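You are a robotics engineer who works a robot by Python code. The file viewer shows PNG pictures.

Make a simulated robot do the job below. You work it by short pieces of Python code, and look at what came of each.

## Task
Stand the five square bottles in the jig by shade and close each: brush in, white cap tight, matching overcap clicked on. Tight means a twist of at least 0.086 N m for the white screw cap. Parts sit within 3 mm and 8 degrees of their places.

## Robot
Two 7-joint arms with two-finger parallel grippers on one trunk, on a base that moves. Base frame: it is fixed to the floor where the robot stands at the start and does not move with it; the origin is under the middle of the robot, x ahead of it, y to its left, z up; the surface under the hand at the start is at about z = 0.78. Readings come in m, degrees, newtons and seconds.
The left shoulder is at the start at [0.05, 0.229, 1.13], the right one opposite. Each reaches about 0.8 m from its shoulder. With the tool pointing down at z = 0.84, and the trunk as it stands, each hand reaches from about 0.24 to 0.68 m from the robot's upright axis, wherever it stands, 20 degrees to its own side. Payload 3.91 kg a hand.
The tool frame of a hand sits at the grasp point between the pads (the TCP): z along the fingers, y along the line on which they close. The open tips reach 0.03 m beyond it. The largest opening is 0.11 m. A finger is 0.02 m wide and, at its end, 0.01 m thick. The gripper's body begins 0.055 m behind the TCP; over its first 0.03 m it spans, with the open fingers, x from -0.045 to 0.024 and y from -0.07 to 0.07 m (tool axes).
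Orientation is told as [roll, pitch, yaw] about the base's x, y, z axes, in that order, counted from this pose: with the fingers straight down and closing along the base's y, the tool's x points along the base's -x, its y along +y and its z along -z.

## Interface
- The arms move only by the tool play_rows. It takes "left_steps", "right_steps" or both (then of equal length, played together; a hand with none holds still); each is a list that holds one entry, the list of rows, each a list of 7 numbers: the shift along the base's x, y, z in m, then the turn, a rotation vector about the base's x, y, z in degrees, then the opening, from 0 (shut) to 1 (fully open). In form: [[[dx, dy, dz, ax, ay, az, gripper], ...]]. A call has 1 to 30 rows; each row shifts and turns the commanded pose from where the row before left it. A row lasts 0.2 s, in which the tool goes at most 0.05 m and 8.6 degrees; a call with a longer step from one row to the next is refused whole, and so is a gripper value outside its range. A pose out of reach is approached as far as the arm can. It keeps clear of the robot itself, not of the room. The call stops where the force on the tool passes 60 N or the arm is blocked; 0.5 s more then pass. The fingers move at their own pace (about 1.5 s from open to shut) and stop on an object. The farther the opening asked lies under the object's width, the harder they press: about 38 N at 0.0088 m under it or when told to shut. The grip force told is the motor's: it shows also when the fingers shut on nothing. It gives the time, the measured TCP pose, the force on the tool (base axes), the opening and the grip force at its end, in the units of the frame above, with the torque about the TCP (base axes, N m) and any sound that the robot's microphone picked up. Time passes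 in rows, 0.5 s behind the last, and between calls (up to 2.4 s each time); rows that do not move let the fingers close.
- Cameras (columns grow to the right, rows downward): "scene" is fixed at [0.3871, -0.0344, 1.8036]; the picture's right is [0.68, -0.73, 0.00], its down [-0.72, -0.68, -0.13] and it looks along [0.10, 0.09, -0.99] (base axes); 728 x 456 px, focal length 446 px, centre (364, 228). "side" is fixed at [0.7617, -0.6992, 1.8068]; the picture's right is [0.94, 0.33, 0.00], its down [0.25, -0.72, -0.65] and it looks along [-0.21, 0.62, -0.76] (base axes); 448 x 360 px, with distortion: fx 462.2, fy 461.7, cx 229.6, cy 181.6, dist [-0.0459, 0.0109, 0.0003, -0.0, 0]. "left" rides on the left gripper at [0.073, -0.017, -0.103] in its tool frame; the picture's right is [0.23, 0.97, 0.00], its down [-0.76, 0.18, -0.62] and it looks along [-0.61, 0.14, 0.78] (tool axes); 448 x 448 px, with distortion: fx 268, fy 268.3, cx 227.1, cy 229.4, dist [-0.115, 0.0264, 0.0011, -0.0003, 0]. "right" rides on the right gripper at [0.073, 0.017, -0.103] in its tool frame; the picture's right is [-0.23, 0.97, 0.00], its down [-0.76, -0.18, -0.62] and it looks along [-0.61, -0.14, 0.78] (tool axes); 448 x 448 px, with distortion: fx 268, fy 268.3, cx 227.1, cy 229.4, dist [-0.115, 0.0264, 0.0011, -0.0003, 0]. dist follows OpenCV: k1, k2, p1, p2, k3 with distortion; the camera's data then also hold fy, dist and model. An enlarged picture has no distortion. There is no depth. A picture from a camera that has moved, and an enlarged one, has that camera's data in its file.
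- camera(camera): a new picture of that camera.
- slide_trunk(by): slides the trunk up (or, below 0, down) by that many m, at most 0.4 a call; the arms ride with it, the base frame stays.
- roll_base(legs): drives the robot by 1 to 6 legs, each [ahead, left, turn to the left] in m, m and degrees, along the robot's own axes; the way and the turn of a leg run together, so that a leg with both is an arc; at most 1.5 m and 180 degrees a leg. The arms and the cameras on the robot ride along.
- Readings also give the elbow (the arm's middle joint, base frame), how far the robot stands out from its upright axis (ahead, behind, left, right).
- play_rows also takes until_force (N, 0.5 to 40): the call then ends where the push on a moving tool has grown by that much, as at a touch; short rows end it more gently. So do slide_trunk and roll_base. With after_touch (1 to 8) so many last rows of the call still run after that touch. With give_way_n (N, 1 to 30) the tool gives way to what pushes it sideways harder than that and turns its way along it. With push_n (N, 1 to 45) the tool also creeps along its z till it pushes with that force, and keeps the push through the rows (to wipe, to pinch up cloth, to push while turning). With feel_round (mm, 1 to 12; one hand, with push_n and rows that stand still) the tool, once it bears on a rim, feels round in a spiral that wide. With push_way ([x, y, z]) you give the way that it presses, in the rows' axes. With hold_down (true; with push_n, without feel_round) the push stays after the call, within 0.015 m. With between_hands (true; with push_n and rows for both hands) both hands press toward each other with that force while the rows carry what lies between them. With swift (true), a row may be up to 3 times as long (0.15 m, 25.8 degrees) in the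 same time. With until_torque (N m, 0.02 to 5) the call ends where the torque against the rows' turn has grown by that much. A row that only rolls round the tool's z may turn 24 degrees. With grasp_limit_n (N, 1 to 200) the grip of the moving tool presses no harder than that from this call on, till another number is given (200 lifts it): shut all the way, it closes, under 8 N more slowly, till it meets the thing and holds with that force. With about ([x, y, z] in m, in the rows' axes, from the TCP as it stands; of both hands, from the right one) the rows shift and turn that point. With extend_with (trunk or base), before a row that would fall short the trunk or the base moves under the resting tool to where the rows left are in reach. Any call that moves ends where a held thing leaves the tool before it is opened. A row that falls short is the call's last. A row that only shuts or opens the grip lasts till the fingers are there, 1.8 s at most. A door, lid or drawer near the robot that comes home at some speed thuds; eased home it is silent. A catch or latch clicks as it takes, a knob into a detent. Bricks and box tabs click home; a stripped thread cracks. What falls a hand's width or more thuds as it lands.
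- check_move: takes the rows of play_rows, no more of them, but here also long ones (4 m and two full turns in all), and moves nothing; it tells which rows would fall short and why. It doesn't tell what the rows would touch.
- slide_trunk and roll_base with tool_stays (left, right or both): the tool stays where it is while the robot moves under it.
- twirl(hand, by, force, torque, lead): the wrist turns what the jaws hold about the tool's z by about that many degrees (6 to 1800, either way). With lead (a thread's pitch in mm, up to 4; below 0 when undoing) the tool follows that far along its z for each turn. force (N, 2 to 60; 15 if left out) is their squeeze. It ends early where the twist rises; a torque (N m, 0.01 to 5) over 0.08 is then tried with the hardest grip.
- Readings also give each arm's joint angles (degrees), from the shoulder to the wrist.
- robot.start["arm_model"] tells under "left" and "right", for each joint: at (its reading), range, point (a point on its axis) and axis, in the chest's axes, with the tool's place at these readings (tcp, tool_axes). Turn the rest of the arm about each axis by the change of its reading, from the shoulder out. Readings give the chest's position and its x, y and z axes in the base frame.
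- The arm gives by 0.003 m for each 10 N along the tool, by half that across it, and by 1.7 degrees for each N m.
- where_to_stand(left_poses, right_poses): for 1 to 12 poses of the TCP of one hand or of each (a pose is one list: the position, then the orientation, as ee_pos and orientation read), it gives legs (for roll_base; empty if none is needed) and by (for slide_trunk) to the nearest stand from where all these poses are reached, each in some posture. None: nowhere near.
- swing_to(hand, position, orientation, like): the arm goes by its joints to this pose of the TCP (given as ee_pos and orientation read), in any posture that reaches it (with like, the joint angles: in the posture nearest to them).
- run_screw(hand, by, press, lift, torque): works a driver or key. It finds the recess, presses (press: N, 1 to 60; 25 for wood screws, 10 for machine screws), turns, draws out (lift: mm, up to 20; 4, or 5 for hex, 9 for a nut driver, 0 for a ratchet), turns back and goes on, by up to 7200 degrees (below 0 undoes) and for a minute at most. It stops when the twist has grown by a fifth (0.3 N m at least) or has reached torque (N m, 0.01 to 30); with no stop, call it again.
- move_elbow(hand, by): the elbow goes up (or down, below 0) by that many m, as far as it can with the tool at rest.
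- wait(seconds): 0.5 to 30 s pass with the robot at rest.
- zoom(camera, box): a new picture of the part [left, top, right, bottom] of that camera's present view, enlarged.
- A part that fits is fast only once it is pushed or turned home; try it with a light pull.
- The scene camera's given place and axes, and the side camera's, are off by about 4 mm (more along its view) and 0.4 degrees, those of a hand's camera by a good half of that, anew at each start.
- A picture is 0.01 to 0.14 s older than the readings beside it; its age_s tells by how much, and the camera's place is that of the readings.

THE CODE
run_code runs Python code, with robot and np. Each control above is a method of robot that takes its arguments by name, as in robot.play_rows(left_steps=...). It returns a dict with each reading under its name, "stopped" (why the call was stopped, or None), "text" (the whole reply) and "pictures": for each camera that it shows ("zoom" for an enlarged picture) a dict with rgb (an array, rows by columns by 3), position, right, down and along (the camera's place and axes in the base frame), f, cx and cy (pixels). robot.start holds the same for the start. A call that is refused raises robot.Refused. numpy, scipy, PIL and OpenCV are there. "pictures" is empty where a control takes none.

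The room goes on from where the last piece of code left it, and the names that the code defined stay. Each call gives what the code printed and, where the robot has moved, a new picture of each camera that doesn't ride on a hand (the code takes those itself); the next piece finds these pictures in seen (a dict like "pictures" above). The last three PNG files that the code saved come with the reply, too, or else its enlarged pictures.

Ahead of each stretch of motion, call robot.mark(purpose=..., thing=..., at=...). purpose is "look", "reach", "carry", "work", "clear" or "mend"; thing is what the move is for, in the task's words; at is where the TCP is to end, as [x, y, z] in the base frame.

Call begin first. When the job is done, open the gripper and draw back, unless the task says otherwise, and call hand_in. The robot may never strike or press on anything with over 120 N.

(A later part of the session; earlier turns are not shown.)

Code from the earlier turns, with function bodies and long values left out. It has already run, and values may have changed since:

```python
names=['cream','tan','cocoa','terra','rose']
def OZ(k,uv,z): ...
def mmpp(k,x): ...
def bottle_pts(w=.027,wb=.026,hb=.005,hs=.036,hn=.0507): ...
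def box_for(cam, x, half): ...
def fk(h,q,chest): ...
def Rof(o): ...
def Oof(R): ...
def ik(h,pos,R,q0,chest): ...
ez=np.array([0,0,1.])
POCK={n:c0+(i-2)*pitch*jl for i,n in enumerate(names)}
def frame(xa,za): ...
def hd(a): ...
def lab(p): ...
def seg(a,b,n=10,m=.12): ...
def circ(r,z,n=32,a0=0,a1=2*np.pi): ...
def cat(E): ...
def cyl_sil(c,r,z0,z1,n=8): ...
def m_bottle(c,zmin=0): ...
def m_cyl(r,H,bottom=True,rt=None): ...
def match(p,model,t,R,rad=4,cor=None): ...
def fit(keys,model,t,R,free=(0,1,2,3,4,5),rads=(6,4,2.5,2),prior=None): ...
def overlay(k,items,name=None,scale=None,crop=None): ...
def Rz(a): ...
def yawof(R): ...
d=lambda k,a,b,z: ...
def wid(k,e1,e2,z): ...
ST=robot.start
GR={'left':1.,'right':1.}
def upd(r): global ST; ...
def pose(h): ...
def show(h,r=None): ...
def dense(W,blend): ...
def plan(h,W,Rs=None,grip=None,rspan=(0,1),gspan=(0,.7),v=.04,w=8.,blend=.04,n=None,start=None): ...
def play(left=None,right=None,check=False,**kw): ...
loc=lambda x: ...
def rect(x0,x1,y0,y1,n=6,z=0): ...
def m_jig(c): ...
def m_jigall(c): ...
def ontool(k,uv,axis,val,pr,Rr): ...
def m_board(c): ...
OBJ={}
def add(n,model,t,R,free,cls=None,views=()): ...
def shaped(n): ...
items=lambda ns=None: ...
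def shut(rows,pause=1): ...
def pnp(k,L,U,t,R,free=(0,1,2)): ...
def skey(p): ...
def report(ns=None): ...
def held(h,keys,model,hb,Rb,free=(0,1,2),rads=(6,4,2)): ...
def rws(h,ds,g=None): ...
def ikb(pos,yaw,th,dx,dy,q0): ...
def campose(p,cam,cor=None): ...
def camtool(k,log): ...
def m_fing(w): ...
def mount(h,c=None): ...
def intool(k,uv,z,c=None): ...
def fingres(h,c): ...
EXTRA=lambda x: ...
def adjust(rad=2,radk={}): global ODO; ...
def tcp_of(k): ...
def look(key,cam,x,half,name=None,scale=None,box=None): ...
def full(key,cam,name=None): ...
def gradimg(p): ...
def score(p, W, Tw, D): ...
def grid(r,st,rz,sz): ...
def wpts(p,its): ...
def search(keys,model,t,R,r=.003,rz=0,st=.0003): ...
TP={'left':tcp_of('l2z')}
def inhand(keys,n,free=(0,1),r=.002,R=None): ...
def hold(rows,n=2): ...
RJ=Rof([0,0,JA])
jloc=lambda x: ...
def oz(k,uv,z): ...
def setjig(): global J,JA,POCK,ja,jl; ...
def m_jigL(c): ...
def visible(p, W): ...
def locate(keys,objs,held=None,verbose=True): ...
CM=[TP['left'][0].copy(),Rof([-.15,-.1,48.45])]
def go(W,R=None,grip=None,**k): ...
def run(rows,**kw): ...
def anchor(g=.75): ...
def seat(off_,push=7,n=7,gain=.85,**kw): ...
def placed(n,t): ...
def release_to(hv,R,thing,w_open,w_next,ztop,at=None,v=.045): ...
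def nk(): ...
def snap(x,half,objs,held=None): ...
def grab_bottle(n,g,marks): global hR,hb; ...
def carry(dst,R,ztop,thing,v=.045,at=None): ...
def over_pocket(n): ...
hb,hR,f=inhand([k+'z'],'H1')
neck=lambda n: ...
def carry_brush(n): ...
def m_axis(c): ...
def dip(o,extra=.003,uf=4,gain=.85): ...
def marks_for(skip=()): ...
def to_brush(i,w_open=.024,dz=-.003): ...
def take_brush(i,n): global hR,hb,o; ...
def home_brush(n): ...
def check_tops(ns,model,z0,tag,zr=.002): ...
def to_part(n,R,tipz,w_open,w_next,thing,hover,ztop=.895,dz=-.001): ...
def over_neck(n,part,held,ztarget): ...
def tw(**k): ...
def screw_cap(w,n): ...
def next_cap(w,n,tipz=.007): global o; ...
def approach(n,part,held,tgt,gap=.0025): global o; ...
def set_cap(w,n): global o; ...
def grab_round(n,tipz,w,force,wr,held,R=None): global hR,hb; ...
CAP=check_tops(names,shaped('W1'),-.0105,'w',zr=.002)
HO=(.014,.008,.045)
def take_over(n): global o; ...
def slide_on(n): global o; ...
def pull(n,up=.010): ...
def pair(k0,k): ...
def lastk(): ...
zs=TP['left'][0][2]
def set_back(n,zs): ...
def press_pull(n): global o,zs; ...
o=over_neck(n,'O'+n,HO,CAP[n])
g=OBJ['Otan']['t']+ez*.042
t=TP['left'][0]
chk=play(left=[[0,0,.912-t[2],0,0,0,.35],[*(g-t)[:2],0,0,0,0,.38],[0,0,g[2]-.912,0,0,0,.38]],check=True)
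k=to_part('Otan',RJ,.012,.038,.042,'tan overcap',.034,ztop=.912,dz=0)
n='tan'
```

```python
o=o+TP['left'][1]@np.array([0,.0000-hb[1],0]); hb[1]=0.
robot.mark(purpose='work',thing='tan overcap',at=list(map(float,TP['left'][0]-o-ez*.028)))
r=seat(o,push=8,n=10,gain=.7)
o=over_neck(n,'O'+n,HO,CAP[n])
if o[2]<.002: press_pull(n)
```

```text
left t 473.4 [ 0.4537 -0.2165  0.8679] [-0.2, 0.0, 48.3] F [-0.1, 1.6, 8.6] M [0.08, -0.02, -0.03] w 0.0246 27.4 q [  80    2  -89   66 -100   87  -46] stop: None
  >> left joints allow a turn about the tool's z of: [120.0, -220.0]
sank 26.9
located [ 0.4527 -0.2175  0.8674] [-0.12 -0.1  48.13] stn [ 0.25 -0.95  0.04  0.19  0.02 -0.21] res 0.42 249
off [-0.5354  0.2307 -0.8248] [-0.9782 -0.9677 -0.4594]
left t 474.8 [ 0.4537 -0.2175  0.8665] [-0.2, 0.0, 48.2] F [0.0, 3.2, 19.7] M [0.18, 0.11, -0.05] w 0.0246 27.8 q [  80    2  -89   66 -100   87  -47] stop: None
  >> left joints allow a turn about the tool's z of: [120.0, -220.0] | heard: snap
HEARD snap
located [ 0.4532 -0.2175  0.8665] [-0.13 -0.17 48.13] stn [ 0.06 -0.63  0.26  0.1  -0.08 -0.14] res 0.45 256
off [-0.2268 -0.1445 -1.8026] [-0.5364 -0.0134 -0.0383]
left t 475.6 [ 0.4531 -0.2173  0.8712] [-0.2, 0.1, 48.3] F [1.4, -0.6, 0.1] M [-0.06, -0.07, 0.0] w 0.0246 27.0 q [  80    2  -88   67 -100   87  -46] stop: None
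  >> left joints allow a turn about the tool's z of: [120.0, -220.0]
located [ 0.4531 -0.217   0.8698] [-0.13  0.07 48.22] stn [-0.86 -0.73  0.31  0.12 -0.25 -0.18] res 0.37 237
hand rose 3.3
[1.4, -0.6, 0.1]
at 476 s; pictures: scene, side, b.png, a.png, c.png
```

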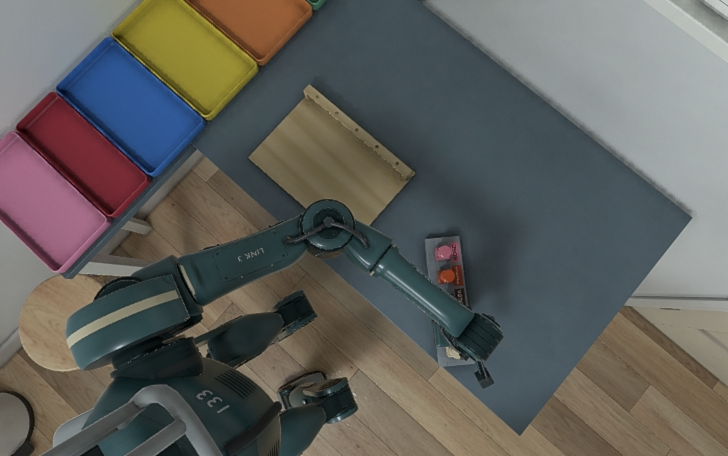

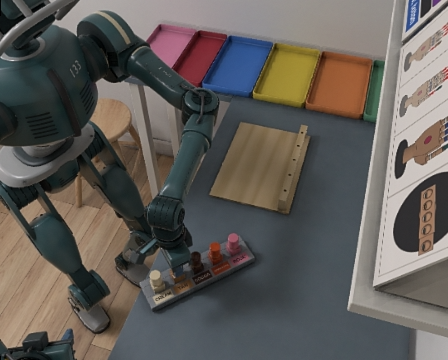

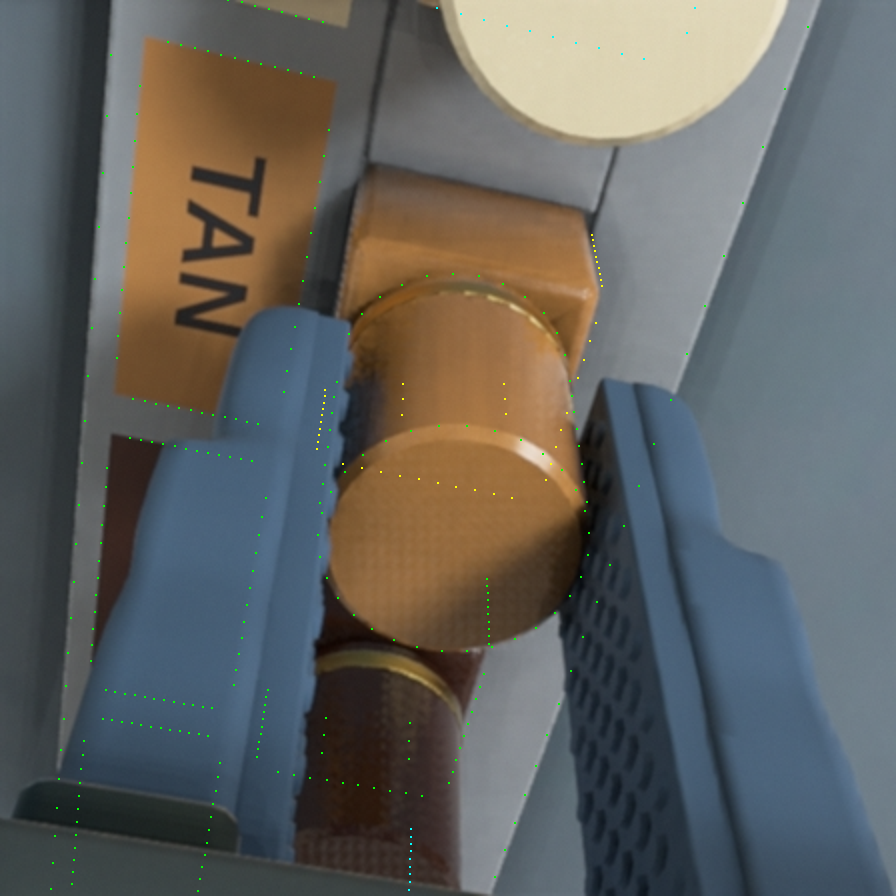

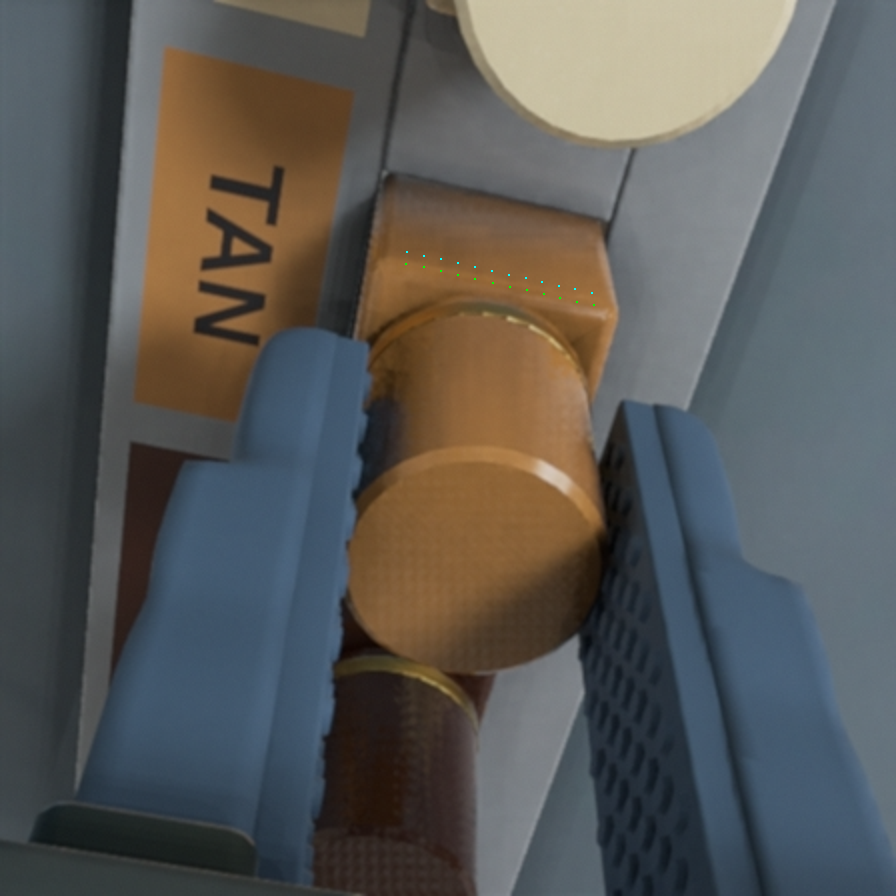

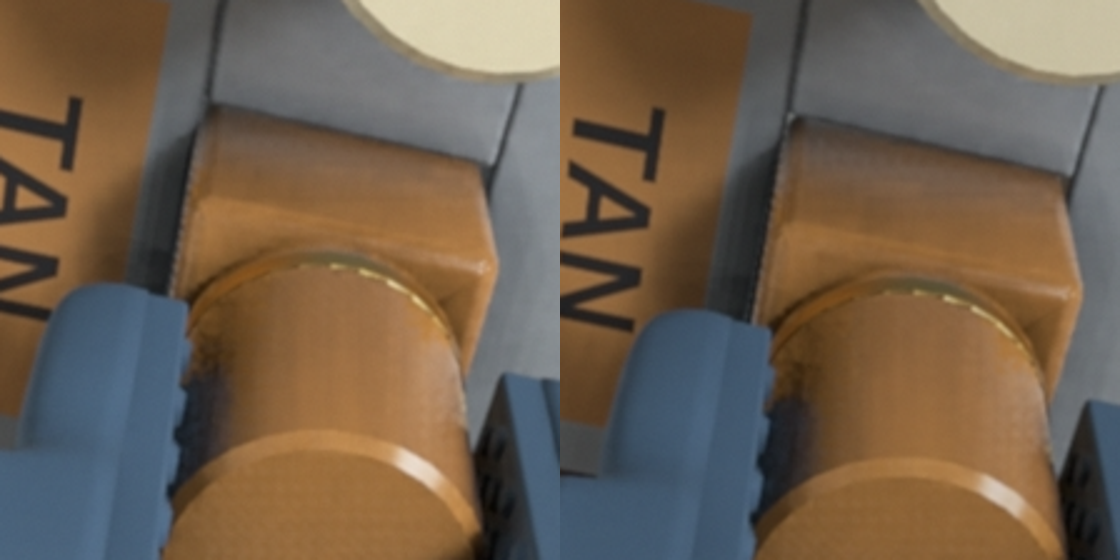

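```python
set_back('tan',zs)
CM[0]=TP['left'][0].copy(); t=CM[0]; end=np.array([.43,-.02,.99])
robot.mark(purpose='clear',thing='closed bottles in the jig',at=list(map(float,end)))
GR['left']=.04/.11
run(np.r_[rws('left',[ez*0]),go([np.r_[t[:2],.95],end],RJ,.08,gspan=(.3,.9),v=.04,blend=.04)])
out=check_tops(names,shaped('Ococoa'),-.014,'fin')
look('k','side',POCK['cocoa']+ez*.03,.115,'a.png'); look('k2','scene',POCK['cocoa']+ez*.03,.15,'b.png');
print(ST.get('heard'))
```

```text
left t 476.3 [ 0.4549 -0.2168  0.8672] [-0.1, 0.1, 48.3] F [-0.9, -0.7, -0.7] M [-0.05, 0.01, 0.0] w 0.0246 26.8 q [  80    2  -89   66 -100   87  -46] stop: None
  >> left joints allow a turn about the tool's z of: [120.0, -220.0]
located [ 0.4533 -0.2169  0.867 ] [-0.04 -0.03 48.29] stn [ 0.9  -0.75 -0.25  0.18  0.07 -0.07] res 0.44 247
above seat 0.5755171633299305
left t 478.9 [ 0.4289 -0.0192  0.9905] [-0.2, 0.1, 48.2] F [-0.5, -0.2, -0.1] M [-0.04, -0.01, 0.0] w 0.0797 0.1 q [ 88  39 -79 112 -88 100 -38] stop: None
  >> left joints allow a turn about the tool's z of: [130.0, -210.0]
cream [ -0.1391  -0.0499 -12.7231] 0.29
tan [  0.1201   0.1579 -12.5731] 0.25
cocoa [ -0.2547  -0.3589 -12.7263] 0.31
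terra [  0.317   -0.2858 -12.8898] 0.24
rose [ -0.1335   0.2315 -12.6973] 0.26
None
at 479 s; pictures: scene, side, a.png, b.png
```

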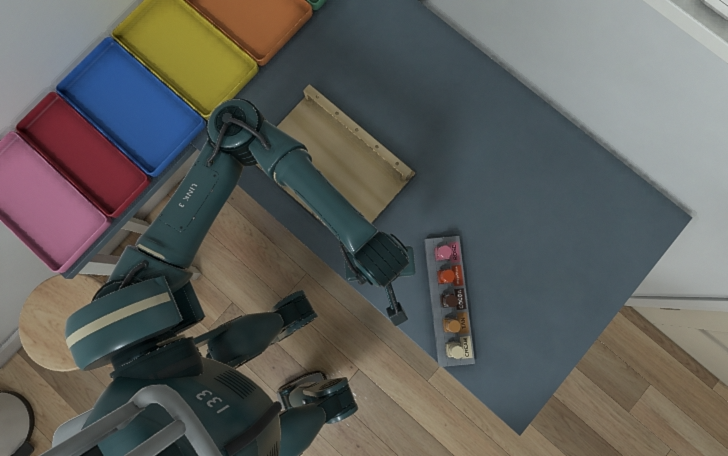

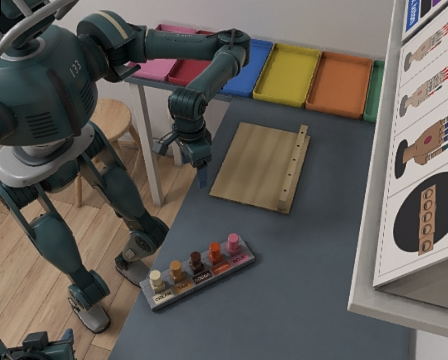

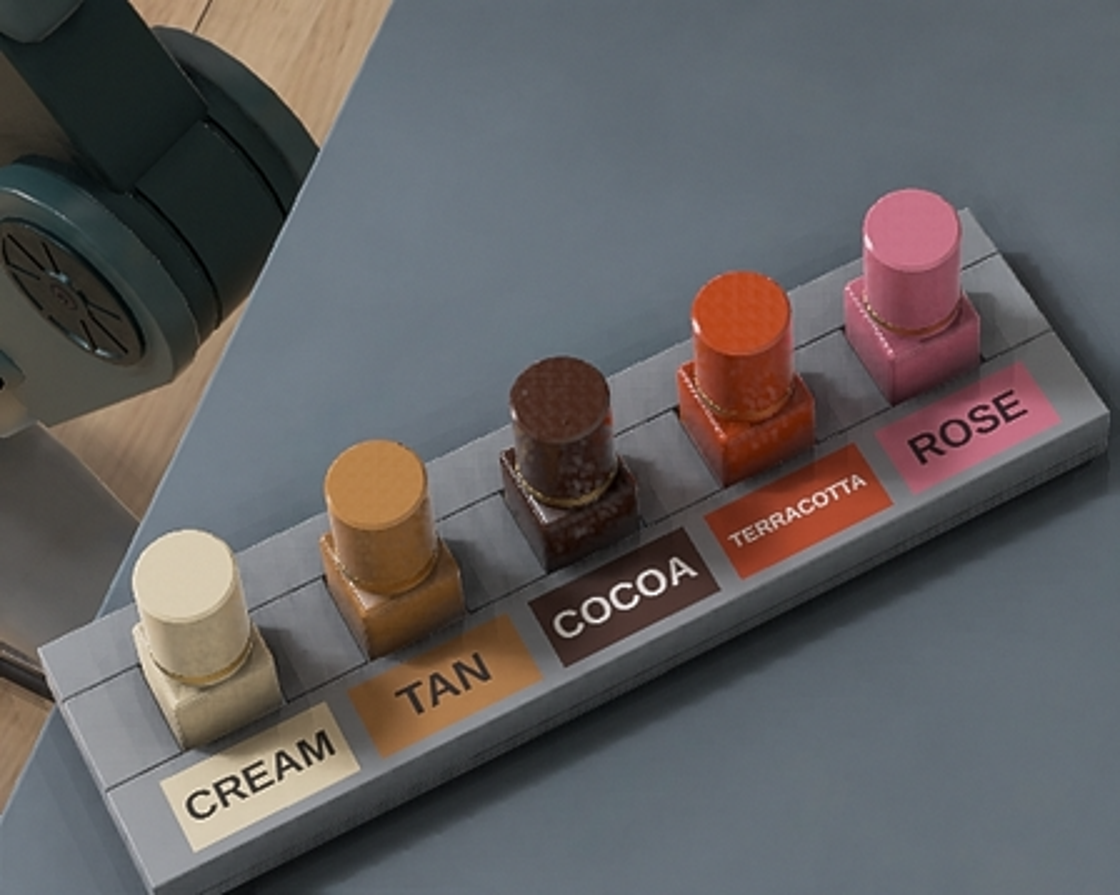

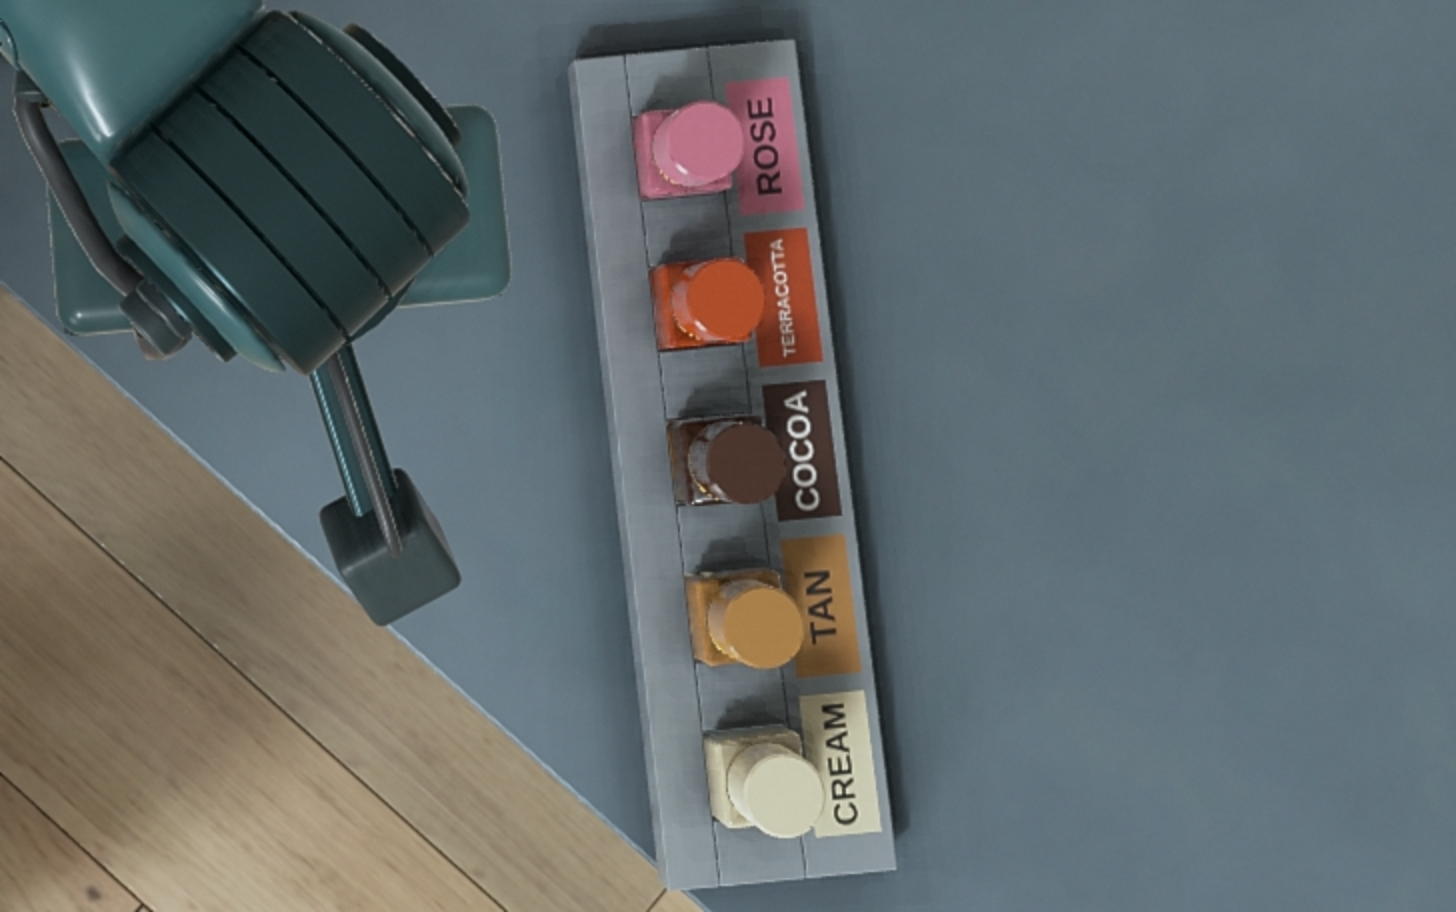

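Request:
hand_in()

```text
Handed in.
```

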